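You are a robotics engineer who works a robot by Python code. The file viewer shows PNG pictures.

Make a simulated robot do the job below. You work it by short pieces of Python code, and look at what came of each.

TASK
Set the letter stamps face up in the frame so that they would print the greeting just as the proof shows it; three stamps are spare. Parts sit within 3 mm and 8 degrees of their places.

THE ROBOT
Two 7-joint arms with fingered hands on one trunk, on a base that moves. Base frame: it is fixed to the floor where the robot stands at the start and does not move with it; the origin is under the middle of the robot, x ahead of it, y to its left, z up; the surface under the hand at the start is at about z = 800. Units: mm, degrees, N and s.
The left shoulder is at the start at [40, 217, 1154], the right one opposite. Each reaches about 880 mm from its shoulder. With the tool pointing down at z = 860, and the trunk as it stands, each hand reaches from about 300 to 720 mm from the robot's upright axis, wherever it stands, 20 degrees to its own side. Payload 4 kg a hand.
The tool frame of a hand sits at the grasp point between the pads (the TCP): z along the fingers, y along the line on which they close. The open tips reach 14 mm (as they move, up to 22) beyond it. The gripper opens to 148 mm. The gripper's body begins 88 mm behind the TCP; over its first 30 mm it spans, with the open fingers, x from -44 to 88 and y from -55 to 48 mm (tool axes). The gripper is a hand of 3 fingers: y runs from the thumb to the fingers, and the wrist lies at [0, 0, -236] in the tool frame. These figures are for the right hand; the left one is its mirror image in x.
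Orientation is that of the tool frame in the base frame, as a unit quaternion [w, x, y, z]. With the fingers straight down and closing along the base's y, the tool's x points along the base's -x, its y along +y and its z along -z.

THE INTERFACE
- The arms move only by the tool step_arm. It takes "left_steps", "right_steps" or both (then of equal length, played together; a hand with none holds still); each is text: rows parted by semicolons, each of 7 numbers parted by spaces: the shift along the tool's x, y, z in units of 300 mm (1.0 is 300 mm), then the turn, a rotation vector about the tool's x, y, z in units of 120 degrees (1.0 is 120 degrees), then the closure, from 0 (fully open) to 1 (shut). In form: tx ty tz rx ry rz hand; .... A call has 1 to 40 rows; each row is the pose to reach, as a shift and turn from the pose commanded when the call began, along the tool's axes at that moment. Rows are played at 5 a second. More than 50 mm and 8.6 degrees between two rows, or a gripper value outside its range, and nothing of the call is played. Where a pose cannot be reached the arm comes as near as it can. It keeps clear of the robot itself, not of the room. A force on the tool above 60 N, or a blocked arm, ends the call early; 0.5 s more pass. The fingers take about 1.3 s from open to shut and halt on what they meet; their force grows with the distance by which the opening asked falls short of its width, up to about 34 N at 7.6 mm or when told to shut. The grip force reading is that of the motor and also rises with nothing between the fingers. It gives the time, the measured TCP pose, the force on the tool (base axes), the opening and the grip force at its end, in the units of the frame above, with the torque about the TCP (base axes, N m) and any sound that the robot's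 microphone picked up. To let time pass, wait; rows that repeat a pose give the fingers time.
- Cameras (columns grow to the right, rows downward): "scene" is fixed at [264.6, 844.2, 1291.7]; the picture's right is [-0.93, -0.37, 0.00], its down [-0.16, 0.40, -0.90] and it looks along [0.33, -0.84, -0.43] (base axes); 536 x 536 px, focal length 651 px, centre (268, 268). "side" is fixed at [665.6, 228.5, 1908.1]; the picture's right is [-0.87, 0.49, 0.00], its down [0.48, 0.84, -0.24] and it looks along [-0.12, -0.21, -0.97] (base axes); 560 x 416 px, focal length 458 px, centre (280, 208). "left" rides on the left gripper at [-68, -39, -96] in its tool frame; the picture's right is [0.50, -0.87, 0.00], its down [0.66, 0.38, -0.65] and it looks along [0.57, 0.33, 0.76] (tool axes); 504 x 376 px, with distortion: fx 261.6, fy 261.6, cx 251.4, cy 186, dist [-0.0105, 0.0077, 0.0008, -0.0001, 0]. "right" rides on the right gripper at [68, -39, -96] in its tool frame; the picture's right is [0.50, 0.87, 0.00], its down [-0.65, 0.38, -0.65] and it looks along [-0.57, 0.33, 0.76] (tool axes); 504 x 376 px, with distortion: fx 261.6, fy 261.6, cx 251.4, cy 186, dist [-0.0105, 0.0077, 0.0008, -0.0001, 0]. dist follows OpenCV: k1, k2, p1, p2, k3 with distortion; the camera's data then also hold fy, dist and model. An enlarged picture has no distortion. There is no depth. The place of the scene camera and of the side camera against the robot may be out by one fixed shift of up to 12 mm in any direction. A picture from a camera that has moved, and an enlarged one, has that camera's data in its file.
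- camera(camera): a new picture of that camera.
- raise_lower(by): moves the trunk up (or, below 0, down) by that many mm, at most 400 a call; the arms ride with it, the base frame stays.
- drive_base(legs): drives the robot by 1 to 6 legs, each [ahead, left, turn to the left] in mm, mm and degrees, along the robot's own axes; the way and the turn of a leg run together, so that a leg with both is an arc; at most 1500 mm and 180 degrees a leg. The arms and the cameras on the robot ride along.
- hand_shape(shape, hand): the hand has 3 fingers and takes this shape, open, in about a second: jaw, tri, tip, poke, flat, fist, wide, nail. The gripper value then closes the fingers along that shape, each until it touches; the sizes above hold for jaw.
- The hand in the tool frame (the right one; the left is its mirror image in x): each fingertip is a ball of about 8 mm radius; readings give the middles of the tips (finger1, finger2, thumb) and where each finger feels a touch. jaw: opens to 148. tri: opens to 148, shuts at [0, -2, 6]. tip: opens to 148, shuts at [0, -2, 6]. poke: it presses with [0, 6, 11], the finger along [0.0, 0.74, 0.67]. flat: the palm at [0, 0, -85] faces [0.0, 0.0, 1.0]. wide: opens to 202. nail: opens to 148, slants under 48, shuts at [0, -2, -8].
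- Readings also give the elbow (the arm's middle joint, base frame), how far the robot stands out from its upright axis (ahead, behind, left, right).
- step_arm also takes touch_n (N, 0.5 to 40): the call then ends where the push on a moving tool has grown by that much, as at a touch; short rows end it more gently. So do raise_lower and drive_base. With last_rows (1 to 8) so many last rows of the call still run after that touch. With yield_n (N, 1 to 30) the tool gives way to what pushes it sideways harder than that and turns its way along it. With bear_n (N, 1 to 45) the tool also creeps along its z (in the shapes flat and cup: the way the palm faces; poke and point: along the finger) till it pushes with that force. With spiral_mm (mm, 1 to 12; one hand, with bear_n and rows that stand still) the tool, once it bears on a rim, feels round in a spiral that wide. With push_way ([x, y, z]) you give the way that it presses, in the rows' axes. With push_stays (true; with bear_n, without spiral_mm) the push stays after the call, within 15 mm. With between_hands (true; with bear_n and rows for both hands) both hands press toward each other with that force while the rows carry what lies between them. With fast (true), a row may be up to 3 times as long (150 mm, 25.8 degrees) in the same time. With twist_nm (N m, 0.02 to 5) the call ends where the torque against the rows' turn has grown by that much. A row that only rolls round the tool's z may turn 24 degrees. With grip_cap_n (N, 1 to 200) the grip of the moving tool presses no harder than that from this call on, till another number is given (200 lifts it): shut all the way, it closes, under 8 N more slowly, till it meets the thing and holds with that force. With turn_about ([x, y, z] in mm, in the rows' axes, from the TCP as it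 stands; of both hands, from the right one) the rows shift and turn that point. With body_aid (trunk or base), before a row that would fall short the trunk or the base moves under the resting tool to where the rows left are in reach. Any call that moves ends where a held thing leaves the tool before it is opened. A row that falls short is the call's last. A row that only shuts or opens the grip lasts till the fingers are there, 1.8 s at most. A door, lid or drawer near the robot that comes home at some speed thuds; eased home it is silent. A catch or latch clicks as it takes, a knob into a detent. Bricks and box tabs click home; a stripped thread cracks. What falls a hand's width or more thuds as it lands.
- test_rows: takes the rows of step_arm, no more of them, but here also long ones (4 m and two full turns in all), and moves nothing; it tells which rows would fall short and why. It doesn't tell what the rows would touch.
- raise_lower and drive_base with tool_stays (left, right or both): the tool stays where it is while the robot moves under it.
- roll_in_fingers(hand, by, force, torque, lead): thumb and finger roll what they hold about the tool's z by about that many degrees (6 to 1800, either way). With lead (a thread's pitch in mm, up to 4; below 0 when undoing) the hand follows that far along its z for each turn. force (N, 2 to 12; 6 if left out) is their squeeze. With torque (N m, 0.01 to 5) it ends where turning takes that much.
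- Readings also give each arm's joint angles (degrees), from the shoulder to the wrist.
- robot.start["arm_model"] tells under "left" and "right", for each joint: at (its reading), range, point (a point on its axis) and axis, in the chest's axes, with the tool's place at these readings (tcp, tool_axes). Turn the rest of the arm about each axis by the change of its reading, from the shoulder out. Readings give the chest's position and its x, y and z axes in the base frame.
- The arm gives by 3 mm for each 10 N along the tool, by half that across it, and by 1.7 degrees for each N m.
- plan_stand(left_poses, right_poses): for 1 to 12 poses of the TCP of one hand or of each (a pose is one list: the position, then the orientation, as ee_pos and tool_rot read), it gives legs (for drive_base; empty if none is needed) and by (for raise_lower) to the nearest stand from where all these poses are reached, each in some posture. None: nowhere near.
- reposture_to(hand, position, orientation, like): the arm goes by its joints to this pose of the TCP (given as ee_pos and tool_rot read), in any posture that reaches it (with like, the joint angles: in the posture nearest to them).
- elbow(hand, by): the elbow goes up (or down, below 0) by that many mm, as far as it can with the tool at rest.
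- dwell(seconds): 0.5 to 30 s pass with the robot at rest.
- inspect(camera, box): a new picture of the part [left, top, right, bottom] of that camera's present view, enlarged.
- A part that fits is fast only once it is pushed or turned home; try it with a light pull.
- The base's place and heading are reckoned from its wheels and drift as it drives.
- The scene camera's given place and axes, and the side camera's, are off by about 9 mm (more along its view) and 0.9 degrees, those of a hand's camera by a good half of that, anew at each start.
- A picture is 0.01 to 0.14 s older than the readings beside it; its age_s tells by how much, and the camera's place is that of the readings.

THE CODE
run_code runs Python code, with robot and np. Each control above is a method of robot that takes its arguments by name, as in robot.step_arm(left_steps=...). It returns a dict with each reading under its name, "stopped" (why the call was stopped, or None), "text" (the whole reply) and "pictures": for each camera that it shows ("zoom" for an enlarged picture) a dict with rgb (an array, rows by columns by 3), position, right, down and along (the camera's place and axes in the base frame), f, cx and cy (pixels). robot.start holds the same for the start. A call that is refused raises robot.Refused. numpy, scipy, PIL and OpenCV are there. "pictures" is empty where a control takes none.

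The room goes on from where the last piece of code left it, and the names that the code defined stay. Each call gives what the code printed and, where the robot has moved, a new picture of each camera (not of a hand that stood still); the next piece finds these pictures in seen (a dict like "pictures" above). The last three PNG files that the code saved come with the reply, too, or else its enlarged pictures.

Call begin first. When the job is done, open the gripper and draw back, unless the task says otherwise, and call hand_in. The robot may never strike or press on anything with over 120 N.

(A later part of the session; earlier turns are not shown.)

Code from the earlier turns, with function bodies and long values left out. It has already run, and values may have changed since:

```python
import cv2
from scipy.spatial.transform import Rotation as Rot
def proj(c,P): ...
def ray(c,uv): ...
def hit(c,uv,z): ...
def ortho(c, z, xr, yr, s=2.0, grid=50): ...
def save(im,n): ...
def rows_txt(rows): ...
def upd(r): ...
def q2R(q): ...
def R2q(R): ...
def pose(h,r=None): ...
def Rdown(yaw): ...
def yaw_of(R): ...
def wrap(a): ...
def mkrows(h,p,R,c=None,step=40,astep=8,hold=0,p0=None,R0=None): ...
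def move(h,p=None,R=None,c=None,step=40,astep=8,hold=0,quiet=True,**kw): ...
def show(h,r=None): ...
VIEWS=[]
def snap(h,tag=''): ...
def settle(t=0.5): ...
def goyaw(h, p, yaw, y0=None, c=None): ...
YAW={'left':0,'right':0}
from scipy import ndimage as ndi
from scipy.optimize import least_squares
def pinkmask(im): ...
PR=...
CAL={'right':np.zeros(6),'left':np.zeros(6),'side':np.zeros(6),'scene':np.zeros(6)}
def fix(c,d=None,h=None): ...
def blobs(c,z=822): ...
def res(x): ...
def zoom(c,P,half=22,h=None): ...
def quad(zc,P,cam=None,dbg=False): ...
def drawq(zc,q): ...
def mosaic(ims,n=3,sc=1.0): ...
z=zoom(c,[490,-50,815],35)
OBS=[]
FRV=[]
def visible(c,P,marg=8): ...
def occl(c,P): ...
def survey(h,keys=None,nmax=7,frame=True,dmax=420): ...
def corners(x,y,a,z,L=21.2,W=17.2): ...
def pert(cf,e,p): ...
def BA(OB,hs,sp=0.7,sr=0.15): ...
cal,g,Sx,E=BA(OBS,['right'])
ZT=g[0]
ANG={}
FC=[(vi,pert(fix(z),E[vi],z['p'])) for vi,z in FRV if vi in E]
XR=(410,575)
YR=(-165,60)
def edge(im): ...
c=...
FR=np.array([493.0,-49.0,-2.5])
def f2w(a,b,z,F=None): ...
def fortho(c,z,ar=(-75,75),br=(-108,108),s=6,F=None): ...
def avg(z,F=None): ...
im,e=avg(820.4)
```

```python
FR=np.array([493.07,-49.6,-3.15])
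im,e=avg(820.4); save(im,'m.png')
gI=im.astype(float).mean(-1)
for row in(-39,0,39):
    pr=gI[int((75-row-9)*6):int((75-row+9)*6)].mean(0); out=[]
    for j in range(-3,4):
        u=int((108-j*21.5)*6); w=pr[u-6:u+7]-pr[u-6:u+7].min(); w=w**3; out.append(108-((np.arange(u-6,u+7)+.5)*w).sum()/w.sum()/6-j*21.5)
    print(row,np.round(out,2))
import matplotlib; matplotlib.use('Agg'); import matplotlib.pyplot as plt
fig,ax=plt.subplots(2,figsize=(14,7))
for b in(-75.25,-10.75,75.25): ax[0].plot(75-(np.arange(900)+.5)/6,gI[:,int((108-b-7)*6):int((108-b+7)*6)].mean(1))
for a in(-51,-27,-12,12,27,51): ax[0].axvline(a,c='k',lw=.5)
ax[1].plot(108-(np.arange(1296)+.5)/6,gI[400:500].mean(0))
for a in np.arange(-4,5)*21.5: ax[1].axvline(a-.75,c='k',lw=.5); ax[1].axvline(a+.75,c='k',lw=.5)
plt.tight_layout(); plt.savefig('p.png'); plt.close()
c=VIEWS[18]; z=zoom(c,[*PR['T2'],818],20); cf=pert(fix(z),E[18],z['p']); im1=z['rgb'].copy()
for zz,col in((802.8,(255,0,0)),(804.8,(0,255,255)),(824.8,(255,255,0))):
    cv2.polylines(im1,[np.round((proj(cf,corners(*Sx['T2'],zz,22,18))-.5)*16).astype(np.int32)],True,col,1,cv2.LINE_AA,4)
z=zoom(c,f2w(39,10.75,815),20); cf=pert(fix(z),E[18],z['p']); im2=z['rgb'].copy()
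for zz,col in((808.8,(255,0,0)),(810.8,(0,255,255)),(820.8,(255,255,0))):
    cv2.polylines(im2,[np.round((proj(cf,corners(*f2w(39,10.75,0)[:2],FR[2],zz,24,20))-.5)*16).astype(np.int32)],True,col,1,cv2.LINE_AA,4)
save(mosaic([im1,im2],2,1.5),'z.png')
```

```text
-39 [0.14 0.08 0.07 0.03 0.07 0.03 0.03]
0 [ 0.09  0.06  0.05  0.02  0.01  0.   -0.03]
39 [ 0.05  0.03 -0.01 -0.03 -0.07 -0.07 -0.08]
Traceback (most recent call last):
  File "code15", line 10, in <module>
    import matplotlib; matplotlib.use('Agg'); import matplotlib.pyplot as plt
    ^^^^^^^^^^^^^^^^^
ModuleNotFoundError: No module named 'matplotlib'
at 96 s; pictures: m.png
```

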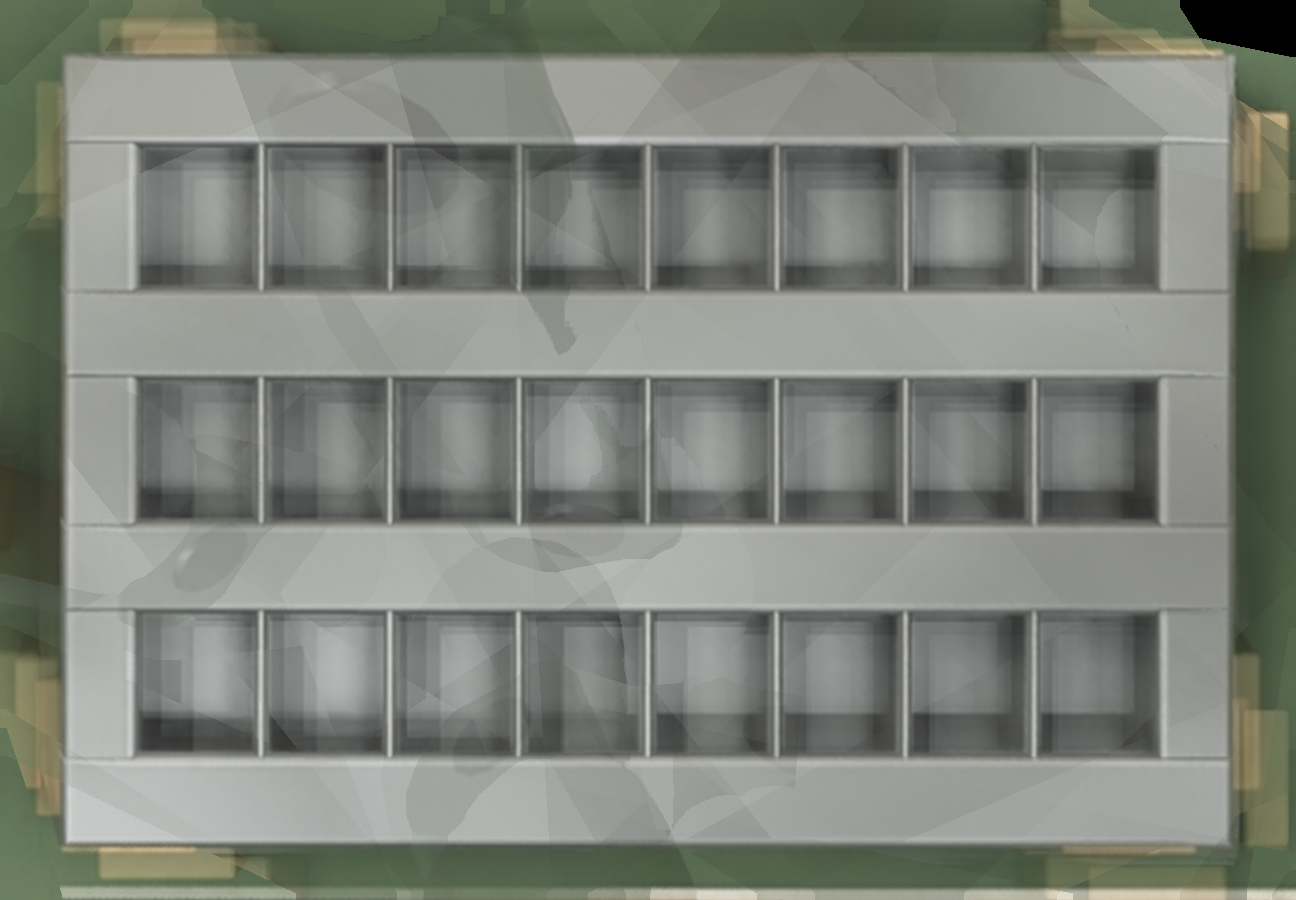

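```python
FR=np.array([493.07,-49.57,-3.2])
c=VIEWS[18]; z=zoom(c,[*PR['T2'],818],20); cf=pert(fix(z),E[18],z['p'])
def big(z,k=2):
    o=dict(z); o['rgb']=cv2.resize(z['rgb'],None,fx=k,fy=k,interpolation=cv2.INTER_CUBIC)
    for a in('f','cx','cy'): o[a]=z[a]*k
    return o
def poly(im,cf,P,col): cv2.polylines(im,[np.round((proj(cf,P)-.5)*16).astype(np.int32)],True,col,1,cv2.LINE_AA,4)
cf=big(cf); im1=cf['rgb'].copy()
for zz,col in((802.8,(255,0,0)),(804.8,(0,255,255)),(824.8,(255,255,0))): poly(im1,cf,corners(*Sx['T2'],zz,22,18),col)
z=zoom(c,f2w(39,10.75,815),20); cf=big(pert(fix(z),E[18],z['p'])); im2=cf['rgb'].copy()
for zz,col in((808.8,(255,0,0)),(810.8,(0,255,255)),(820.8,(255,255,0))): poly(im2,cf,corners(*f2w(39,10.75,0)[:2],FR[2],zz,24,20),col)
save(im1,'z1.png'); save(im2,'z2.png')
```

```text
at 96 s; pictures: z1.png, z2.png
```

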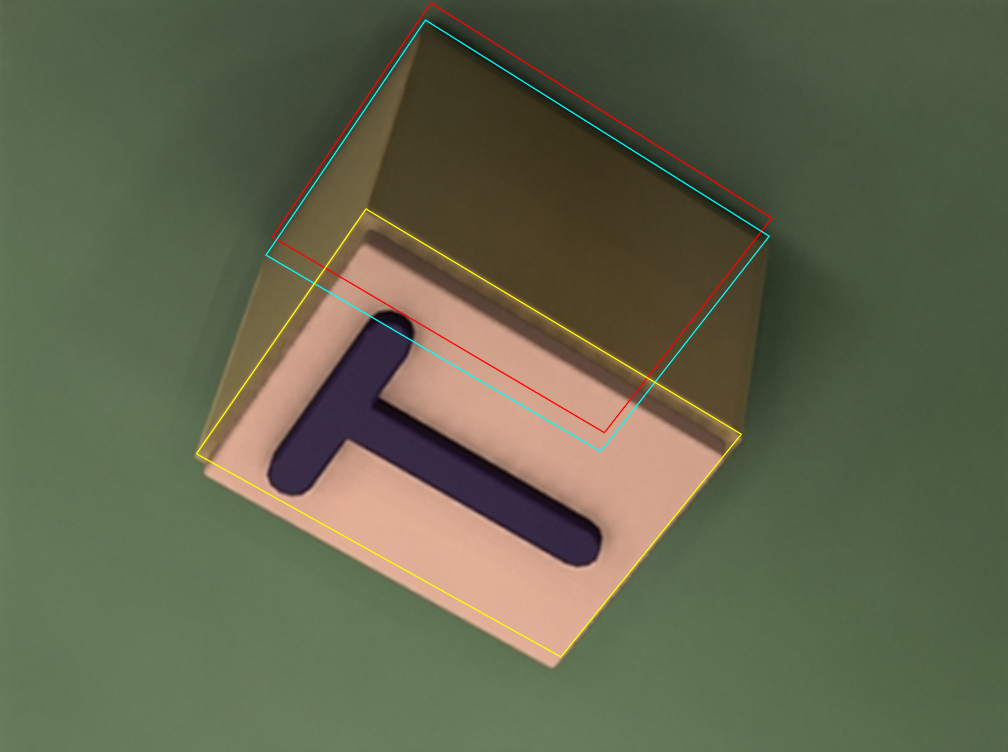

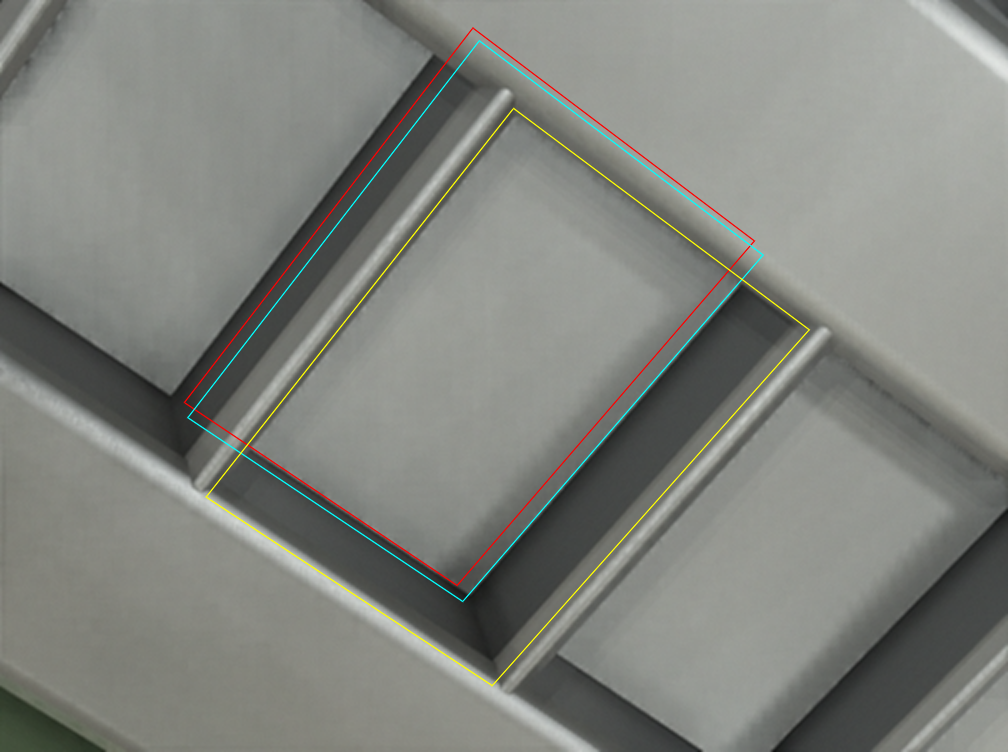

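```python
goyaw('right',[450,-250,1000],0)
def P7(x,y,z,yaw): return [float(x),float(y),float(z)]+R2q(Rdown(yaw))
try:
    r=robot.plan_stand(left_poses=[P7(780,300,827,0),P7(778,122,827,0),P7(450,-125,845,0),P7(450,265,827,0)],right_poses=[P7(765,-465,827,0),P7(450,26,845,0),P7(450,-125,845,0),P7(409,-355,827,0)])
    print(r['text'])
except Exception as e: print(e)
r=robot.inspect(camera='scene', box=[270,300,536,536])
r=robot.inspect(camera='side', box=[290,80,500,290])
r=robot.inspect(camera='left', box=[200,0,504,230])
```

```text
legs: [[225.0, 0.0, 0.0]]
by: -300.0
at 98 s; pictures: scene, right, side, 187_zoom.png, 188_zoom.png, 189_zoom.png
```

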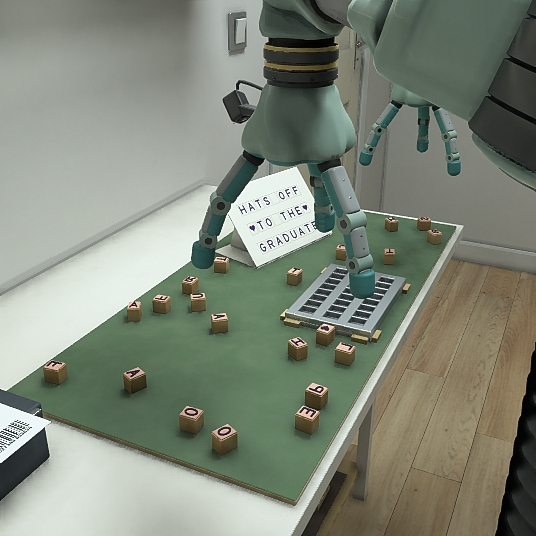

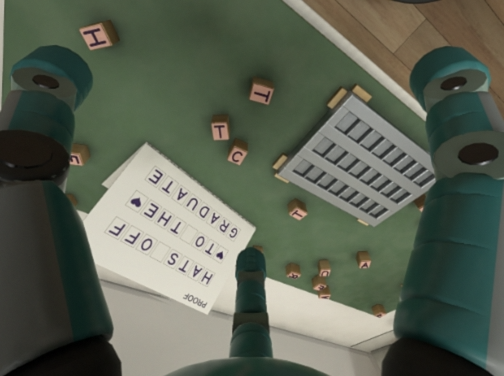

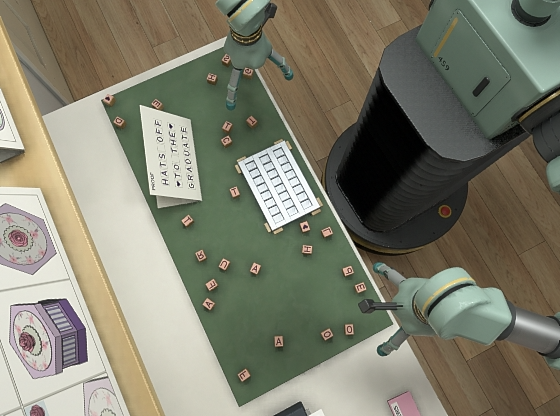

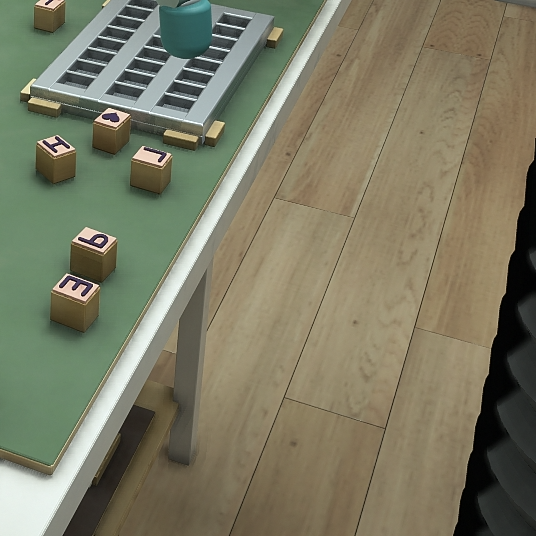

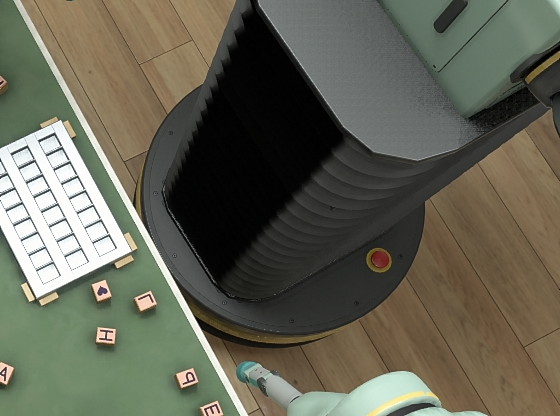

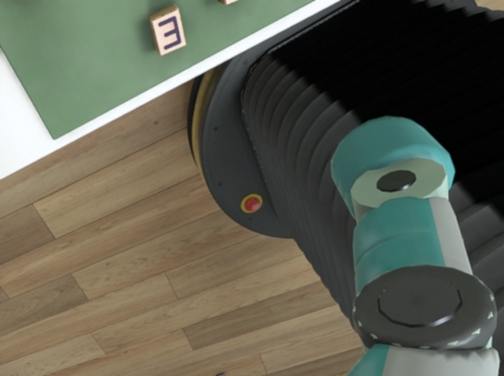

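```python
PR.update({'A1':(678,275),'O1':(575,317),'O2':(524,332),'F1':(778,300),'A3':(778,124),'R':(739,12),'E2':(655,-390),'D':(765,-393),'V2':(762,-462)})
goyaw('right',[420,-330,1020],0)
n0=len(OBS); nf0=len(FRV)
for p,y in [([520,260,950],-50),([560,230,920],0),([560,150,930],50),([560,180,900],100),([540,100,930],150),([540,200,910],200),([500,60,900],170),([530,120,960],240)]:
    goyaw('left',p,y); show('left'); survey('left',dmax=380)
```

```text
left p [519.7 262.1 951.3] yaw -50.1 z [ 0.  0. -1.] F [-0.1, -0.5, -0.9] w 146.7 gf 0.1 J [102.5, 45.1, -102.4, 96.4, -114.4, 103.1, -122.1]
19 [('E1', [452.9, 270.9], np.float64(-8.4)), ('O1', [574.8, 322.6], np.float64(-0.2)), ('O2', [525.3, 338.0], np.float64(62.5))]
left p [560.2 229.  919.4] yaw 0.1 z [ 0.   -0.01 -1.  ] F [-0.3, -0.3, 0.5] w 146.7 gf 0.1 J [94.8, 37.7, -96.9, 85.6, -118.3, 103.8, -74.9]
20 [('O1', [571.5, 318.8], np.float64(-0.2)), ('O2', [521.8, 334.0], np.float64(62.6))]
left p [562.  149.9 930.2] yaw 50.0 z [-0.  0. -1.] F [-0.2, 0.8, -0.4] w 146.7 gf 0.1 J [92.3, 28.3, -90.5, 84.2, -124.1, 110.6, -20.1]
21 [('E1', [446.3, 261.7], np.float64(-8.1))]
left p [559.1 179.2 899.5] yaw 100.1 z [ 0. -0. -1.] F [0.0, -0.2, 0.2] w 146.7 gf 0.0 J [85.1, 32.4, -83.3, 86.4, -132.6, 114.4, 25.8]
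22 [('A2', [643.1, 97.1], np.float64(36.3))]
left p [540.1 102.  930. ] yaw 150.0 z [-0. -0. -1.] F [0.6, -0.6, -0.5] w 146.7 gf 0.1 J [83.9, 23.1, -75.9, 87.7, -141.0, 126.5, 78.4]
23 [('H1', [517.9, 119.1], np.float64(-35.6)), ('L', [454.8, 106.2], np.float64(-5.4)), ('V1', [494.8, 69.0], np.float64(81.1)), ('A2', [646.8, 98.7], np.float64(36.4)), ('U', [705.9, 54.3], np.float64(32.2)), ('T2', [600.9, -88.8], np.float64(83.8))]
left p [539.5 199.8 909.3] yaw -160.1 z [ 0.    0.01 -1.  ] F [-0.1, 0.6, -0.6] w 146.7 gf 0.1 J [79.6, 35.3, -72.2, 92.0, -144.3, 127.6, 118.8]
24 [('H1', [522.4, 123.5], np.float64(-35.6)), ('A2', [650.4, 103.4], np.float64(36.5)), ('A1', [683.9, 273.0], np.float64(63.7)), ('F2', [756.3, 87.1], np.float64(4.5))]
left p [500.6  59.6 900.8] yaw 170.2 z [ 0. -0. -1.] F [0.3, 0.8, -0.3] w 146.7 gf 0.2 J [80.8, 20.4, -77.1, 95.8, -141.8, 124.7, 110.4]
25 [('V1', [496.8, 69.3], np.float64(80.3)), ('H1', [520.0, 119.7], np.float64(-35.6)), ('A2', [649.2, 99.1], np.float64(36.5)), ('T2', [602.9, -89.1], np.float64(83.7)), ('U', [708.5, 54.5], np.float64(32.2))]
left p [530.1 120.4 960.3] yaw -120.3 z [-0. -0. -1.] F [-0.2, -1.5, -0.3] w 146.7 gf 0.1 J [82.8, 25.1, -68.4, 91.2, -149.8, 138.9, 160.4]
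26 [('H1', [522.5, 128.3], np.float64(-35.8)), ('P', [464.2, 219.8], np.float64(-10.0)), ('A2', [650.6, 107.6], np.float64(36.4)), ('U', [709.3, 63.1], np.float64(32.2)), ('O1', [581.1, 318.8], np.float64(-0.4)), ('R', [747.3, 18.0], np.float64(88.3)), ('F2', [756.5, 90.7], np.float64(4.6))]
at 120 s; pictures: scene, right, left, side, 257_zoom.png, 258_zoom.png, 259_zoom.png
```

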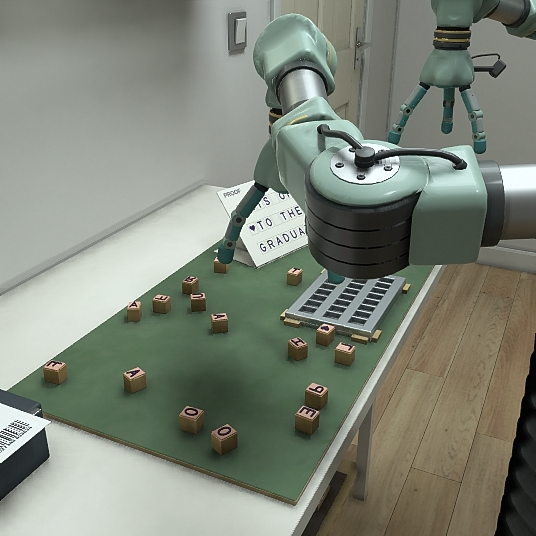

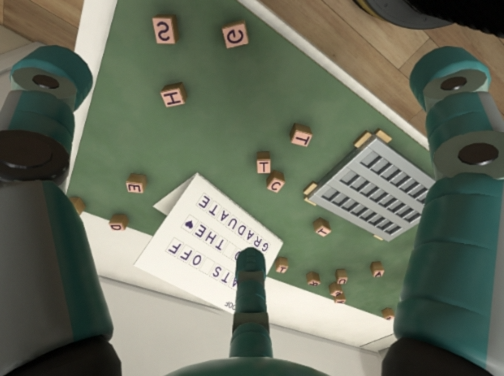

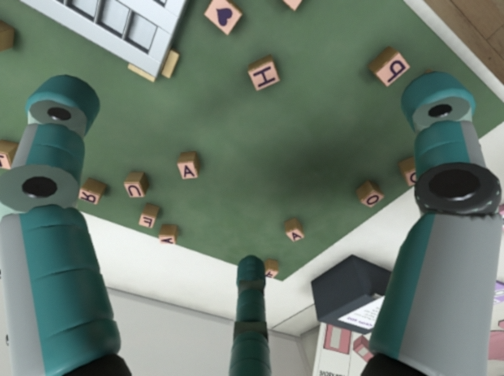

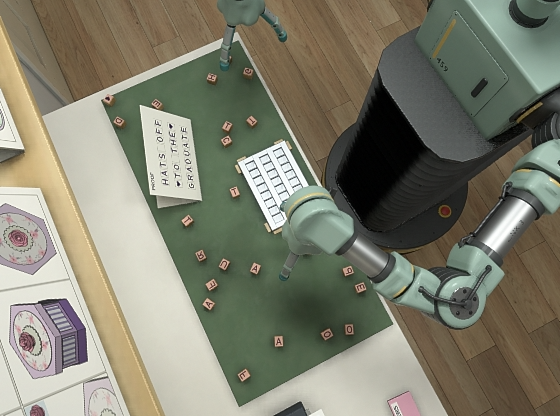

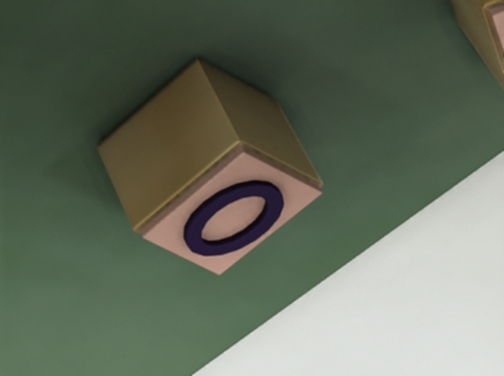

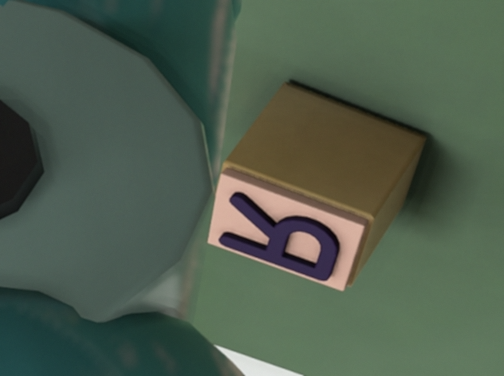

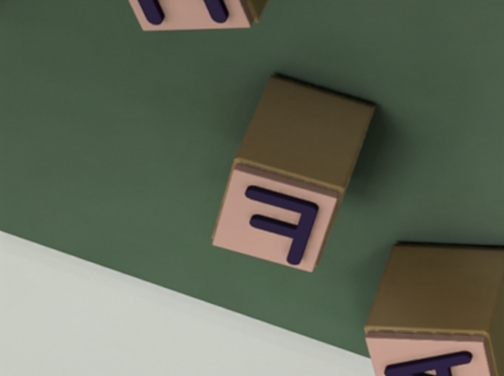

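```python
cal,g,Sx,E=BA(OBS,['right','left'])
CAL['right']=cal[0].copy(); CAL['left']=cal[1].copy(); ZT=g[0]
for k,v in Sx.items(): PR[k]=tuple(v[:2]); ANG[k]=v[2]
print({k:v.round(1).tolist() for k,v in Sx.items()})
goyaw('left',[400,380,1020],90)
```

```text
cal [[-0.46  2.47  1.09  0.07  0.12 -0.01]
 [ 0.03 -0.37 -2.86  0.06  0.01  0.03]] z,L,W [826.71  21.12  17.12] px rms 7.744554805225053
10 right [478.9 -30.4 959.4] -85 [ 0.11  0.04  0.9  -0.05 -0.07  0.03]
11 right [ 561.2 -150.9  930.2] -110 [ 0.26 -1.01  0.23 -0.05 -0.06 -0.01]
12 right [ 539.7 -118.6  900.1] -160 [ 0.41 -1.04  0.71 -0.13 -0.04  0.06]
13 right [539.2  60.1 908.6] -190 [-0.27  0.02  0.45  0.01  0.07  0.07]
14 right [531.6  60.4 929.1] -245 [ 0.1   0.21  0.93  0.07 -0.   -0.02]
15 right [500.3  29.1 900.8] 60 [-0.69 -0.09  0.19  0.06 -0.07  0.17]
16 right [ 468.  -131.1  921. ] 10 [-0.27 -1.1   0.17 -0.01 -0.02 -0.06]
17 right [ 463.2 -169.4  899. ] -45 [ 0.47 -2.86  0.6  -0.15  0.04 -0.13]
18 right [558.4 -68.7 881.1] 0 [ 0.06  0.06  0.81  0.09 -0.15  0.04]
19 left [519.7 262.1 951.3] -50 [-0.15 -0.01  0.37  0.03  0.05  0.2 ]
20 left [560.2 229.  919.4] 0 [ 0.85  1.59  0.12  0.18 -0.24 -0.32]
21 left [562.  149.9 930.2] 50 [ 2.44  3.56 -0.36  0.04 -0.22 -0.52]
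22 left [559.1 179.2 899.5] -260 [ 2.01  4.18 -1.19  0.2  -0.15  0.36]
23 left [540.1 102.  930. ] -210 [-1.32  3.74  1.79  1.11  0.37 -0.12]
24 left [539.5 199.8 909.3] -160 [-0.39  0.12 -0.42  0.18  0.06 -0.02]
25 left [500.6  59.6 900.8] -190 [-2.09  3.61 -0.89  0.29  0.17  0.18]
26 left [530.1 120.4 960.3] -120 [-2.68 -0.26 -0.14 -0.08  0.16  0.05]
{'A1': [683.4, 273.3, 63.7], 'A2': [645.7, 105.2, 36.2], 'C': [551.0, -215.5, 2.6], 'E1': [451.4, 267.4, -8.7], 'F2': [754.8, 87.6, 3.9], 'G': [408.4, -357.8, -47.2], 'H1': [514.5, 126.5, -36.1], 'H2': [499.6, -390.3, -48.7], 'L': [450.7, 113.8, -5.9], 'O1': [574.9, 321.9, -0.3], 'O2': [525.1, 337.4, 62.5], 'P': [456.5, 218.9, -10.4], 'R': [747.0, 17.4, 88.4], 'S': [439.3, -420.4, 28.7], 'T1': [732.1, -79.8, 11.7], 'T2': [597.6, -85.8, 83.4], 'T3': [530.6, -249.4, 32.8], 'T4': [468.8, -230.6, -76.0], 'U': [705.6, 59.7, 31.7], 'V1': [491.0, 76.2, 80.0]}
at 125 s; pictures: scene, left, side
```

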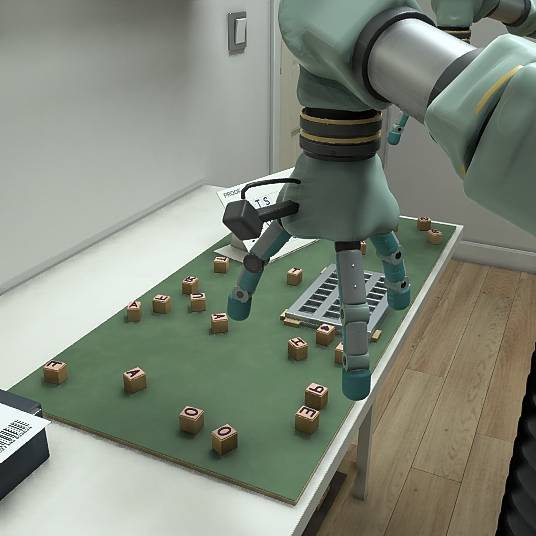

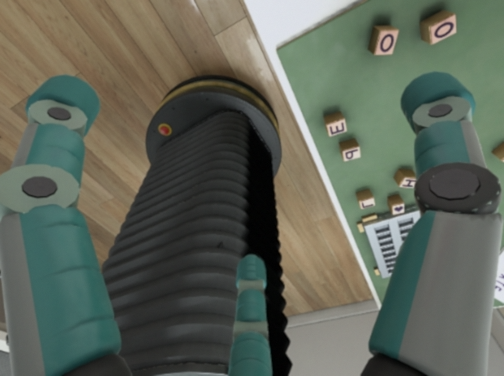

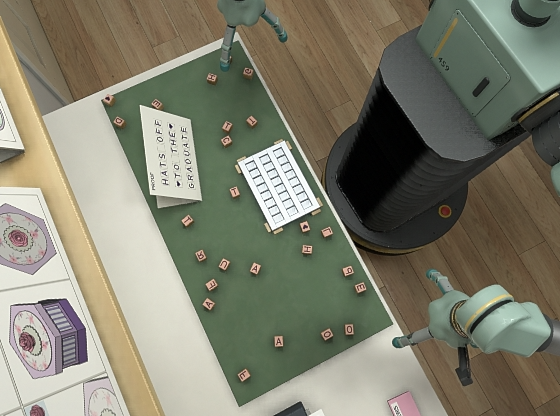

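```python
def BA(OB,hs,sp=0.7,sr=0.15):
    ks=sorted({o[1] for o in OB}); vs=sorted({o[0] for o in OB}); nh=len(hs)
    init={}
    for vi,k,z,q in OB: init.setdefault(k,[*q['c'],q['ang']])
    order=[]
    for vi,k,z,q in OB:
        C=corners(*q['c'],init[k][2],0)[:,:2]; order.append([np.argmin(np.linalg.norm(q['xy']-cc,axis=1)) for cc in C])
    def un(x): return x[:6*nh].reshape(-1,6),x[6*nh:6*nh+3],x[6*nh+3:6*nh+3+3*len(ks)].reshape(-1,3),x[6*nh+3+3*len(ks):].reshape(-1,6)
    def res(x):
        cal,g,Sx,E=un(x); out=[]; cache={}
        for (vi,k,z,q),od in zip(OB,order):
            if vi not in cache: cache[vi]=pert(fix(z,cal[hs.index(z['h'])]),E[vs.index(vi)],z['p'])
            cf=dict(cache[vi]); cf.update(f=z['f'],cx=z['cx'],cy=z['cy'])
            out.append(((proj(cf,corners(*Sx[ks.index(k)],*g))-q['uv'][od])/0.5).ravel())
        return np.concatenate(out+[(E[:,:3]/sp).ravel(),(E[:,3:]/sr).ravel(),(cal[:,:3]/6).ravel(),(cal[:,3:]/0.6).ravel()])
    x0=np.r_[np.ravel([CAL[h] for h in hs]),ZT,21.,17.,np.ravel([init[k] for k in ks]),np.zeros(6*len(vs))]
    s=least_squares(res,x0,x_scale='jac',max_nfev=30)
    s=least_squares(res,s.x,loss='soft_l1',f_scale=2,x_scale='jac',max_nfev=10)
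    cal,g,Sx,E=un(s.x); print('cal',cal,'z,L,W',g,'px rms',np.std(s.fun[:8*len(OB)])*.5, 'max',np.abs(s.fun[:8*len(OB)]).max()*.5)
    for vi,e in zip(vs,E): print(vi,VIEWS[vi]['h'],VIEWS[vi]['p'],'%.0f'%yaw_of(VIEWS[vi]['R']),e)
    return cal,g,dict(zip(ks,Sx)),dict(zip(vs,E))
cal,g,Sx,E=BA(OBS,['right','left'])
CAL['right']=cal[0].copy(); CAL['left']=cal[1].copy(); ZT=g[0]
for k,v in Sx.items(): PR[k]=tuple(v[:2]); ANG[k]=v[2]
print({k:v.round(1).tolist() for k,v in Sx.items()})
```

```text
cal [[-0.24  2.71  1.16  0.08  0.02  0.13]
 [ 2.65 -5.56 -5.09 -0.25 -0.7   0.41]] z,L,W [827.45  20.97  16.96] px rms 0.44367105296815834 max 4.653495965416937
10 right [478.9 -30.4 959.4] -85 [ 0.51  0.27 -0.19 -0.01  0.01  0.01]
11 right [ 561.2 -150.9  930.2] -110 [-0.53  0.05 -0.26  0.08 -0.05  0.03]
12 right [ 539.7 -118.6  900.1] -160 [-0.52 -0.05  0.35  0.04 -0.01 -0.05]
13 right [539.2  60.1 908.6] -190 [ 0.54 -0.87  0.62 -0.08  0.08  0.03]
14 right [531.6  60.4 929.1] -245 [ 0.68  0.37 -0.59  0.03  0.1  -0.02]
15 right [500.3  29.1 900.8] 60 [ 0.32 -0.63  0.2   0.01  0.06  0.03]
16 right [ 468.  -131.1  921. ] 10 [-0.53  0.15  0.02 -0.01  0.06 -0.09]
17 right [ 463.2 -169.4  899. ] -45 [ 0.5  -1.22 -0.24 -0.08  0.04 -0.05]
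18 right [558.4 -68.7 881.1] 0 [ 0.05  1.01  0.12 -0.12 -0.01  0.11]
19 left [519.7 262.1 951.3] -50 [ 0.37 -0.5   0.46  0.01 -0.01  0.04]
20 left [560.2 229.  919.4] 0 [-1.63  0.9  -1.01  0.07  0.05 -0.01]
21 left [562.  149.9 930.2] 50 [ 0.24 -0.34  0.16 -0.06 -0.04 -0.05]
22 left [559.1 179.2 899.5] -260 [-0.65  0.51 -0.21 -0.01  0.05 -0.02]
23 left [540.1 102.  930. ] -210 [ 0.23 -0.1   0.01 -0.05 -0.04 -0.03]
24 left [539.5 199.8 909.3] -160 [ 0.76 -0.18  0.11  0.02  0.02 -0.01]
25 left [500.6  59.6 900.8] -190 [-0.04  1.05  0.04  0.03  0.12 -0.04]
26 left [530.1 120.4 960.3] -120 [-0.9  -0.38  0.27  0.03  0.04  0.08]
{'A1': [679.2, 272.9, 63.1], 'A2': [644.2, 103.2, 35.8], 'C': [549.8, -213.4, 2.3], 'E1': [453.9, 264.8, -9.0], 'F2': [751.0, 85.0, 3.9], 'G': [408.4, -354.3, -47.4], 'H1': [515.7, 125.4, -36.3], 'H2': [498.8, -387.2, -48.8], 'L': [452.5, 113.3, -6.3], 'O1': [576.6, 315.4, -0.8], 'O2': [527.1, 331.4, 61.9], 'P': [458.5, 217.3, -10.6], 'R': [740.9, 11.8, 87.9], 'S': [439.1, -416.1, 28.6], 'T1': [729.6, -79.5, 11.5], 'T2': [596.4, -85.2, 83.2], 'T3': [529.4, -246.8, 32.6], 'T4': [468.3, -228.2, -76.1], 'U': [702.9, 57.8, 31.6], 'V1': [492.0, 75.4, 79.7]}
at 125 s; pictures: none, as the robot has not moved
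```

```python
def Rt(yaw,tx=0,ty=0): return Rot.from_rotvec(np.radians([tx,ty,0]))*Rdown(yaw)
goyaw('left',[520,220,980],180)
for p,R in [([600,200,940],Rt(180,0,-25)),([560,130,940],Rt(180,-25,0)),([520,180,950],Rt(170,0,22)),([570,170,940],Rt(190,25,-10)),([690,230,960],Rt(190,0,-30))]:
    move('left',p,R,hold=1); settle(); show('left'); survey('left',dmax=380,frame=False)
YAW['left']=190
move('left',[520,260,1000],Rdown(190),hold=1); settle()
goyaw('left',[400,380,1020],90)
goyaw('right',[480,-230,980],0)
for p,R in [([520,-230,940],Rt(0,0,-25)),([480,-260,950],Rt(0,25,0)),([470,-200,950],Rt(0,0,22)),([480,-200,950],Rt(0,-25,0)),([520,-400,960],Rt(-30,0,-25)),([650,-470,1000],Rt(-10,0,-30))]:
    move('right',p,R,hold=1); settle(); show('right'); survey('right',dmax=380,frame=False)
YAW['right']=-10
```

```text
left p [601.1 198.3 941. ] yaw -180.0 z [ 0.42  0.   -0.91] F [0.7, 0.3, -0.1] w 146.7 gf 0.0 J [80.5, 39.1, -74.5, 101.9, -151.5, 107.0, 115.5]
27 [('A1', [681.2, 273.5], np.float64(63.2)), ('A2', [646.0, 103.6], np.float64(35.8)), ('F2', [753.0, 85.7], np.float64(3.8))]
left p [559.  129.6 941.1] yaw -179.9 z [ 0.   -0.43 -0.9 ] F [-0.6, 0.0, 0.3] w 146.7 gf 0.0 J [74.3, 34.9, -61.4, 86.3, -122.5, 108.1, 103.8]
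28 [('A2', [644.4, 103.0], np.float64(35.8)), ('U', [703.4, 57.5], np.float64(31.5)), ('F2', [751.7, 84.8], np.float64(3.8))]
left p [521.7 181.6 948.8] yaw 171.0 z [-0.38 -0.   -0.93] F [0.2, 0.1, 0.8] w 146.7 gf 0.1 J [93.0, 25.9, -91.7, 68.7, -122.4, 135.2, 74.8]
29 [('P', [457.2, 215.9], np.float64(-10.5)), ('A2', [643.1, 101.9], np.float64(36.0)), ('F2', [750.1, 84.0], np.float64(3.9))]
left p [570.5 168.6 939.7] yaw -167.3 z [ 0.18  0.42 -0.89] F [-0.4, 0.3, -0.5] w 146.7 gf 0.0 J [98.3, 20.3, -101.7, 89.0, -144.9, 124.6, 123.3]
30 [('A2', [645.6, 104.3], np.float64(35.8)), ('O1', [577.9, 316.7], np.float64(-0.8)), ('A1', [680.7, 274.5], np.float64(63.1)), ('U', [704.6, 58.8], np.float64(31.6)), ('F2', [752.8, 86.2], np.float64(3.8))]
left p [688.1 231.6 958.2] yaw -171.1 z [ 0.49  0.   -0.87] F [-0.5, 0.0, -0.1] w 146.7 gf 0.0 J [86.5, 36.1, -79.8, 82.1, -142.7, 91.7, 119.5]
31 [('F1', [784.7, 298.9], np.float64(3.8)), ('F2', [752.9, 88.0], np.float64(3.8))]
right p [ 520.7 -231.3  938.1] yaw 0.0 z [ 0.42  0.   -0.91] F [0.0, -1.0, -1.2] w 147.4 gf 0.2 J [83.3, 50.7, -79.4, 120.7, -147.8, 106.1, 125.1]
32 [('T3', [531.5, -246.8], np.float64(32.6)), ('C', [552.1, -213.2], np.float64(2.4)), ('T2', [599.2, -83.7], np.float64(83.2))]
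right p [ 479.9 -260.3  950.3] yaw 0.1 z [-0.    0.42 -0.91] F [-0.2, 0.3, -0.5] w 147.4 gf 0.0 J [76.8, 58.8, -67.4, 101.4, -108.3, 103.4, 99.5]
33 [('T4', [469.6, -228.1], np.float64(-76.1)), ('T3', [530.7, -246.7], np.float64(32.8)), ('C', [551.2, -213.3], np.float64(2.3)), ('T2', [598.0, -84.7], np.float64(83.1))]
right p [ 469.1 -198.9  951.5] yaw 0.1 z [-0.37 -0.   -0.93] F [0.4, -0.5, -0.1] w 147.4 gf 0.0 J [93.3, 34.7, -90.7, 86.3, -118.1, 131.9, 95.7]
34 [('T4', [467.7, -229.6], np.float64(-76.0)), ('T3', [528.6, -248.1], np.float64(32.6)), ('C', [549.0, -214.8], np.float64(2.2))]
right p [ 481.7 -199.7  949. ] yaw -0.3 z [ 0.   -0.42 -0.91] F [0.3, 0.3, -1.2] w 147.4 gf 0.0 J [100.6, 27.5, -101.6, 103.3, -138.5, 133.3, 115.0]
35 [('T4', [467.7, -228.1], np.float64(-76.0)), ('T3', [528.6, -246.6], np.float64(32.6)), ('C', [549.1, -213.3], np.float64(2.3)), ('T2', [595.6, -85.2], np.float64(83.2))]
right p [ 518.1 -402.2  960.4] yaw -27.5 z [ 0.42 -0.   -0.91] F [-0.2, 1.2, 0.4] w 147.4 gf 0.0 J [81.6, 71.1, -73.6, 111.0, -134.2, 95.3, 130.7]
36 [('T3', [532.6, -245.6], np.float64(32.5)), ('C', [553.2, -212.0], np.float64(2.3)), ('E2', [659.5, -390.1], np.float64(-68.8))]
right p [ 649.7 -470.2  998.7] yaw -9.0 z [ 0.5  -0.   -0.86] F [-0.1, 0.6, -0.5] w 147.4 gf 0.1 J [88.4, 58.4, -75.6, 74.4, -128.0, 86.8, 90.8]
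37 []
at 162 s; pictures: scene, right, side, 349_zoom.png, 353_zoom.png, 354_zoom.png
```

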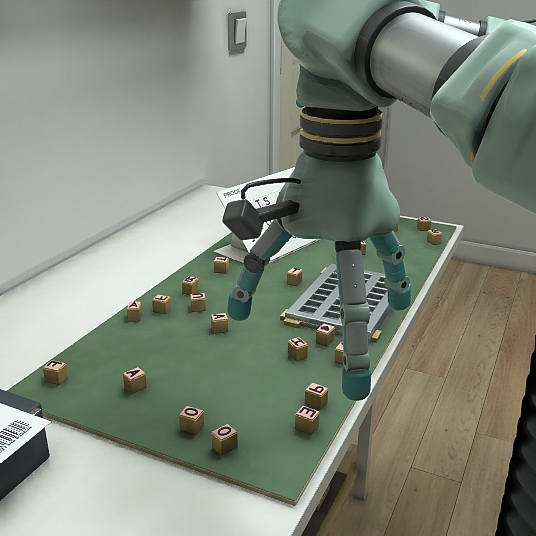

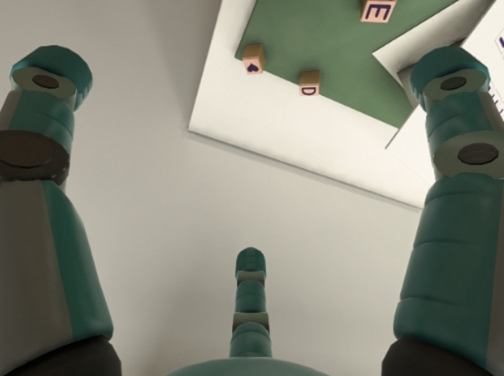

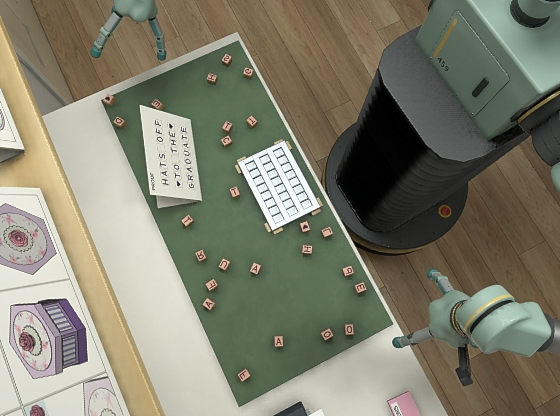

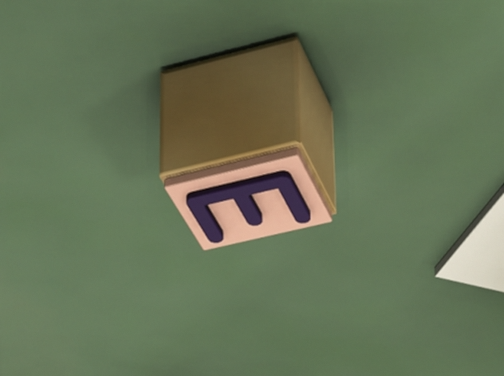

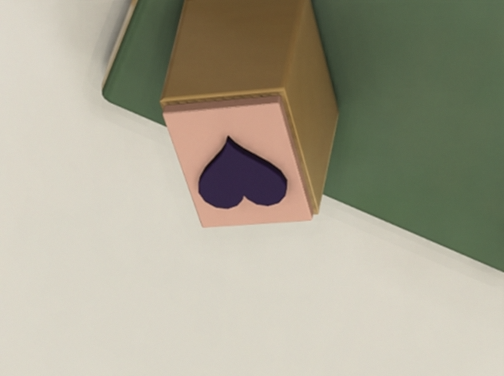

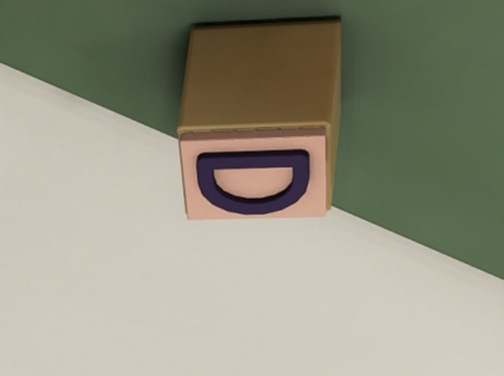

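```python
def quad(zc,P,cam=None,rad=20):
    """sub-pixel corners of the pink top nearest P, in the enlarged picture zc"""
    cf=cam or fix(zc); im=cv2.GaussianBlur(zc['rgb'].astype(np.float32),(0,0),0.8)+1
    R,G,B=im[...,0],im[...,1],im[...,2]
    m0=(R>60)&(R/G>1.13)&(B/G>0.78)&(B/G<1.05)&(R/B>1.2)
    H,W=m0.shape; uu,vv=np.meshgrid(np.arange(W)+.5,np.arange(H)+.5)
    XY=hit(cf,np.stack([uu,vv],-1),P[2])[...,:2]; dd=np.linalg.norm(XY-np.array(P[:2]),axis=-1)
    m=m0&(dd<rad)
    if m.sum()<150: return None
    lev=np.percentile(R[m],60); m=m0&(R>0.72*lev)&(dd<rad+12)
    m=cv2.morphologyEx(m.astype(np.uint8),cv2.MORPH_OPEN,np.ones((2,2),np.uint8))
    n,l,stt,cen=cv2.connectedComponentsWithStats(m)
    if n<2: return None
    ar=np.array([0]+[(dd[l==i]<13).sum() for i in range(1,n)]); ib=np.argmax(ar); C0=XY[l==ib].mean(0)
    keep=[i for i in range(1,n) if i==ib or (stt[i,4]>0.04*stt[ib,4] and np.linalg.norm(XY[l==i]-C0,axis=1).max()<19)]
    m=np.isin(l,keep)
    (cx,cy),(w,hh),a=cv2.minAreaRect(XY[m].astype(np.float32))
    box=cv2.boxPoints(((cx,cy),(w,hh),a)).astype(float); C=np.array([cx,cy]); lines=[]; qual=[]; EP=[]
    mf=m.astype(np.float32)
    for i in range(4):
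        A,Bp=box[i],box[(i+1)%4]; t=(Bp-A)/np.linalg.norm(Bp-A); nn=np.array([t[1],-t[0]])
        if nn@(A-C)<0: nn=-nn
        pts=[]; ds=np.arange(-2.4,1.2,0.05)
        for f in np.linspace(0.08,0.92,30):
            Q=A+(Bp-A)*f+ds[:,None]*nn; uv=proj(cf,np.c_[Q,np.full(len(Q),P[2])])
            if uv.min()<1 or uv[:,0].max()>W-1 or uv[:,1].max()>H-1: continue
            co=[uv[:,1]-.5,uv[:,0]-.5]
            pr=np.stack([ndi.map_coordinates(im[...,k],co,order=1) for k in range(3)],1); pm=ndi.map_coordinates(mf,co,order=1)
            g=np.linalg.norm(ndi.gaussian_filter1d(pr,1.5,axis=0,order=1),axis=1)
            ins=np.nonzero(pm>0.5)[0]
            if len(ins)<3: continue
            j0=ins.max(); lo,hi=max(2,j0-6),min(len(ds)-2,j0+6)
            if hi<=lo: continue
            j=np.argmax(g[lo:hi])+lo
            if g[j]<1.0: continue
            w_=g[max(0,j-3):j+4]**2; d=(ds[max(0,j-3):j+4]*w_).sum()/w_.sum()
            pts.append((f,d))
        if len(pts)<8: return None
        pts=np.array(pts); best=None
        for i1 in range(len(pts)):
            for i2 in range(i1+4,len(pts),2):
                k=(pts[i2,1]-pts[i1,1])/(pts[i2,0]-pts[i1,0]); e=pts[:,1]-(pts[i1,1]+k*(pts[:,0]-pts[i1,0]))
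                if abs(k)>3: continue
                inl=abs(e)<0.08; sc=inl.sum()-(e>0.2).sum()*0.6
                if best is None or sc>best[0]: best=(sc,inl)
        if best is None: return None
        inl=best[1]; k,b=np.polyfit(pts[inl,0],pts[inl,1],1); qual.append(inl.sum()/30)
        lines.append((A+b*nn,Bp+(b+k)*nn))
        Q=A+(Bp-A)*pts[inl,:1]+pts[inl,1:]*nn; EP.append(proj(cf,np.c_[Q,np.full(len(Q),P[2])]))
    cs=[]
    for i in range(4):
        (a1,a2),(b1,b2)=lines[i-1],lines[i]
        tt=np.linalg.solve(np.stack([a2-a1,b1-b2],1),b1-a1); cs.append(a1+tt[0]*(a2-a1))
    cs=np.array(cs); uv=proj(cf,np.c_[cs,np.full(4,P[2])])
    e=[cs[(i+1)%4]-cs[i] for i in range(4)]; L1=(np.linalg.norm(e[0])+np.linalg.norm(e[2]))/2; L2=(np.linalg.norm(e[1])+np.linalg.norm(e[3]))/2
    d1=e[0]-e[2]; d2=e[1]-e[3]
    if L1<L2: d1,d2,L1,L2=d2,d1,L2,L1
    a1=np.degrees(np.arctan2(d1[1],d1[0])); a2=np.degrees(np.arctan2(d2[1],d2[0]))+90
    ang=a1+((a2-a1+90)%180-90)*0.4
    return dict(uv=uv,xy=cs,c=cs.mean(0),L=float(L1),W=float(L2),ang=float((ang+90)%180-90),q=float(min(qual)),skew=float((a2-a1+90)%180-90),EP=EP)
c=survey('right',frame=False)
O2=[]
for vi,k,z,q in OBS:
    q2=quad(z,[*PR[k],ZT])
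    if q2 and q2['q']>0.5 and abs(q2['skew'])<1: O2.append((vi,k,z,q2))
    else: print('drop',vi,k,q2 and (q2['q'],q2['skew']))
OBS=O2
cal,g,Sx,E=BA(OBS,['right','left'])
CAL['right']=cal[0].copy(); CAL['left']=cal[1].copy(); ZT=g[0]
for k,v in Sx.items(): PR[k]=tuple(v[:2]); ANG[k]=v[2]
print({k:v.round(1).tolist() for k,v in Sx.items()})
```

```text
38 [('V2', [759.3, -464.7], 32.1), ('D', [763.3, -393.7], -59.1)]
drop 16 A2 (0.4666666666666667, 0.12394329352517275)
drop 23 T2 None
drop 25 T2 None
drop 25 U (0.4, 0.5523040001275916)
drop 26 R None
drop 28 U (0.3333333333333333, 0.06412525683511205)
cal [[-0.28  4.23 -0.55  0.08  0.06  0.03]
 [ 2.45 -4.03 -7.13 -0.24 -0.66  0.34]] z,L,W [829.78  20.97  16.96] px rms 0.27011645316051086 max 2.213077136115885
10 right [478.9 -30.4 959.4] -85 [ 0.61  0.07 -0.08  0.01 -0.01  0.02]
11 right [ 561.2 -150.9  930.2] -110 [-0.03 -0.08 -0.35  0.07 -0.03  0.01]
12 right [ 539.7 -118.6  900.1] -160 [-0.05 -0.22  0.34  0.03  0.01 -0.07]
13 right [539.2  60.1 908.6] -190 [ 0.58 -0.69  0.58 -0.11  0.1   0.03]
14 right [531.6  60.4 929.1] -245 [ 0.72  0.5  -0.57 -0.    0.13 -0.06]
15 right [500.3  29.1 900.8] 60 [ 0.34 -0.61  0.28  0.    0.06 -0.02]
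16 right [ 468.  -131.1  921. ] 10 [-0.14 -0.25  0.16  0.04  0.1  -0.07]
17 right [ 463.2 -169.4  899. ] -45 [ 0.9  -1.58 -0.18 -0.04  0.03 -0.04]
18 right [558.4 -68.7 881.1] 0 [ 0.32  0.84  0.19 -0.06  0.    0.13]
19 left [519.7 262.1 951.3] -50 [ 0.08 -0.18  0.21  0.    0.04  0.07]
20 left [560.2 229.  919.4] 0 [-2.16  1.11 -1.37  0.06  0.08 -0.02]
21 left [562.  149.9 930.2] 50 [ 0.1  -0.37 -0.02 -0.07 -0.03 -0.02]
22 left [559.1 179.2 899.5] -260 [-0.67  0.42 -0.38 -0.03  0.06 -0.02]
23 left [540.1 102.  930. ] -210 [ 0.33  0.03 -0.11 -0.1  -0.07 -0.04]
24 left [539.5 199.8 909.3] -160 [ 0.7   0.04 -0.02  0.05 -0.02  0.02]
25 left [500.6  59.6 900.8] -190 [ 0.16  1.01 -0.32  0.06  0.03 -0.02]
26 left [530.1 120.4 960.3] -120 [-0.89 -0.1   0.1   0.05  0.02  0.09]
27 left [601.1 198.3 941. ] -180 [-0.59  0.11  0.13 -0.06  0.02 -0.07]
28 left [559.  129.6 941.1] -180 [ 0.14 -0.39  0.6  -0.02  0.14 -0.05]
29 left [521.7 181.6 948.8] -189 [ 0.19  1.14 -0.18  0.08 -0.08 -0.05]
30 left [570.5 168.6 939.7] -167 [-0.55 -0.03 -0.04  0.04  0.07  0.  ]
31 left [688.1 231.6 958.2] -171 [-0.8  -1.19  0.67 -0.13  0.1  -0.1 ]
32 right [ 520.7 -231.3  938.1] 0 [ 0.13  0.19 -0.72 -0.07  0.06 -0.06]
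33 right [ 479.9 -260.3  950.3] 0 [-0.74  0.79  0.07 -0.05  0.    0.02]
34 right [ 469.1 -198.9  951.5] 0 [ 0.12  0.78  0.72  0.09 -0.03  0.02]
35 right [ 481.7 -199.7  949. ] -0 [ 0.92 -1.23  0.64 -0.04 -0.08 -0.01]
36 right [ 518.1 -402.2  960.4] -27 [-0.69 -0.35 -0.05 -0.11  0.04  0.03]
38 right [ 649.7 -470.2  998.7] -9 [ 0.   -0.   -0.56 -0.03 -0.01  0.  ]
{'A1': [679.0, 273.4, 63.2], 'A2': [644.2, 103.4, 35.9], 'C': [550.4, -213.6, 2.5], 'D': [761.1, -394.3, -58.9], 'E1': [453.7, 264.7, -8.9], 'E2': [657.2, -390.6, -68.4], 'F1': [782.2, 297.2, 3.7], 'F2': [751.1, 85.5, 4.0], 'G': [409.2, -354.7, -47.4], 'H1': [515.6, 125.5, -36.3], 'H2': [499.7, -387.4, -48.7], 'L': [452.4, 113.3, -6.2], 'O1': [576.2, 315.5, -0.6], 'O2': [526.7, 331.5, 62.0], 'P': [458.3, 217.3, -10.5], 'S': [440.0, -416.5, 28.9], 'T1': [729.9, -79.2, 11.6], 'T2': [596.7, -85.2, 83.3], 'T3': [530.0, -247.0, 32.7], 'T4': [468.9, -228.5, -75.9], 'U': [703.0, 58.1, 31.7], 'V1': [492.0, 75.5, 79.7], 'V2': [757.4, -464.9, 32.2]}
at 162 s; pictures: 357_zoom.png, 358_zoom.png
```

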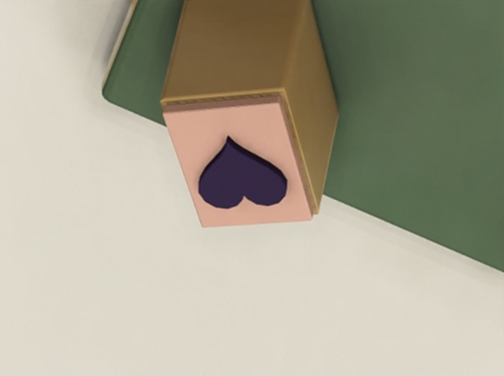

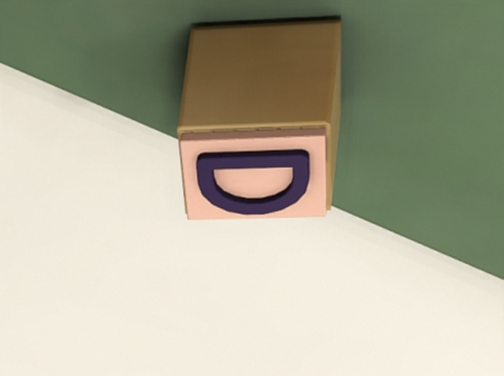

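```python
move('right',[560,-420,1000],Rdown(0),hold=1); settle(); YAW['right']=0
goyaw('right',[440,-400,1000],0)
FIXOBS={}
for h,keys in(('side',['A1','A2','C','D','E1','F1','G','O2','T2','V2','U','L']),('scene',['A1','A2','C','E1','F1','O2','T2','T4','U','L'])):
    c=snap(h); ob=[]
    # coarse offset first, from the stamp T2
    for it,ks_ in enumerate([keys]):
        for k in ks_:
            P=np.array([*PR[k],ZT]); z=zoom(c,P,45)
            cf=fix(z); m=pinkmask(z['rgb']); m=cv2.morphologyEx(m.astype(np.uint8),cv2.MORPH_CLOSE,np.ones((9,9),np.uint8))
            n,l,stt,cen=cv2.connectedComponentsWithStats(m)
            cs=[hit(cf,cen[i]+.5,ZT) for i in range(1,n) if stt[i,4]>400]
            ob.append((k,z,cs))
    FIXOBS[h]=ob
    for k,z,cs in ob: print(h,k,[(x[:2]-PR[k]).round(0).tolist() for x in cs])
```

```text
side A1 [[10.0, -9.0]]
side A2 [[63.0, -53.0], [12.0, -9.0]]
side C [[-67.0, -26.0], [-5.0, -44.0], [15.0, -11.0]]
side D [[14.0, -82.0], [-87.0, -7.0], [18.0, -11.0]]
side E1 [[16.0, -59.0], [-48.0, 22.0], [10.0, -11.0]]
side F1 [[9.0, -8.0]]
side G [[47.0, -73.0], [16.0, -12.0]]
side O2 [[9.0, -11.0], [59.0, -27.0]]
side T2 [[13.0, -10.0]]
side V2 [[18.0, -11.0], [22.0, 60.0]]
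side U [[51.0, -54.0], [12.0, -9.0], [-47.0, 36.0], [60.0, 19.0]]
side L [[52.0, -49.0], [12.0, -12.0], [75.0, 1.0]]
scene A1 [[-21.0, 21.0]]
scene A2 [[68.0, -59.0], [31.0, -13.0], [-24.0, 31.0]]
scene C []
scene E1 [[-14.0, -21.0], [-16.0, 22.0]]
scene F1 [[-22.0, 17.0]]
scene O2 [[32.0, 3.0], [34.0, -0.0], [-15.0, 19.0], [-14.0, 16.0]]
scene T2 [[-24.0, 41.0]]
scene T4 []
scene U [[1.0, -103.0], [9.0, -15.0], [-24.0, 27.0], [27.0, 47.0], [18.0, 54.0], [-81.0, 71.0]]
scene L [[19.0, -6.0]]
at 166 s; pictures: scene, right, side, 384_zoom.png, 385_zoom.png, 386_zoom.png
```

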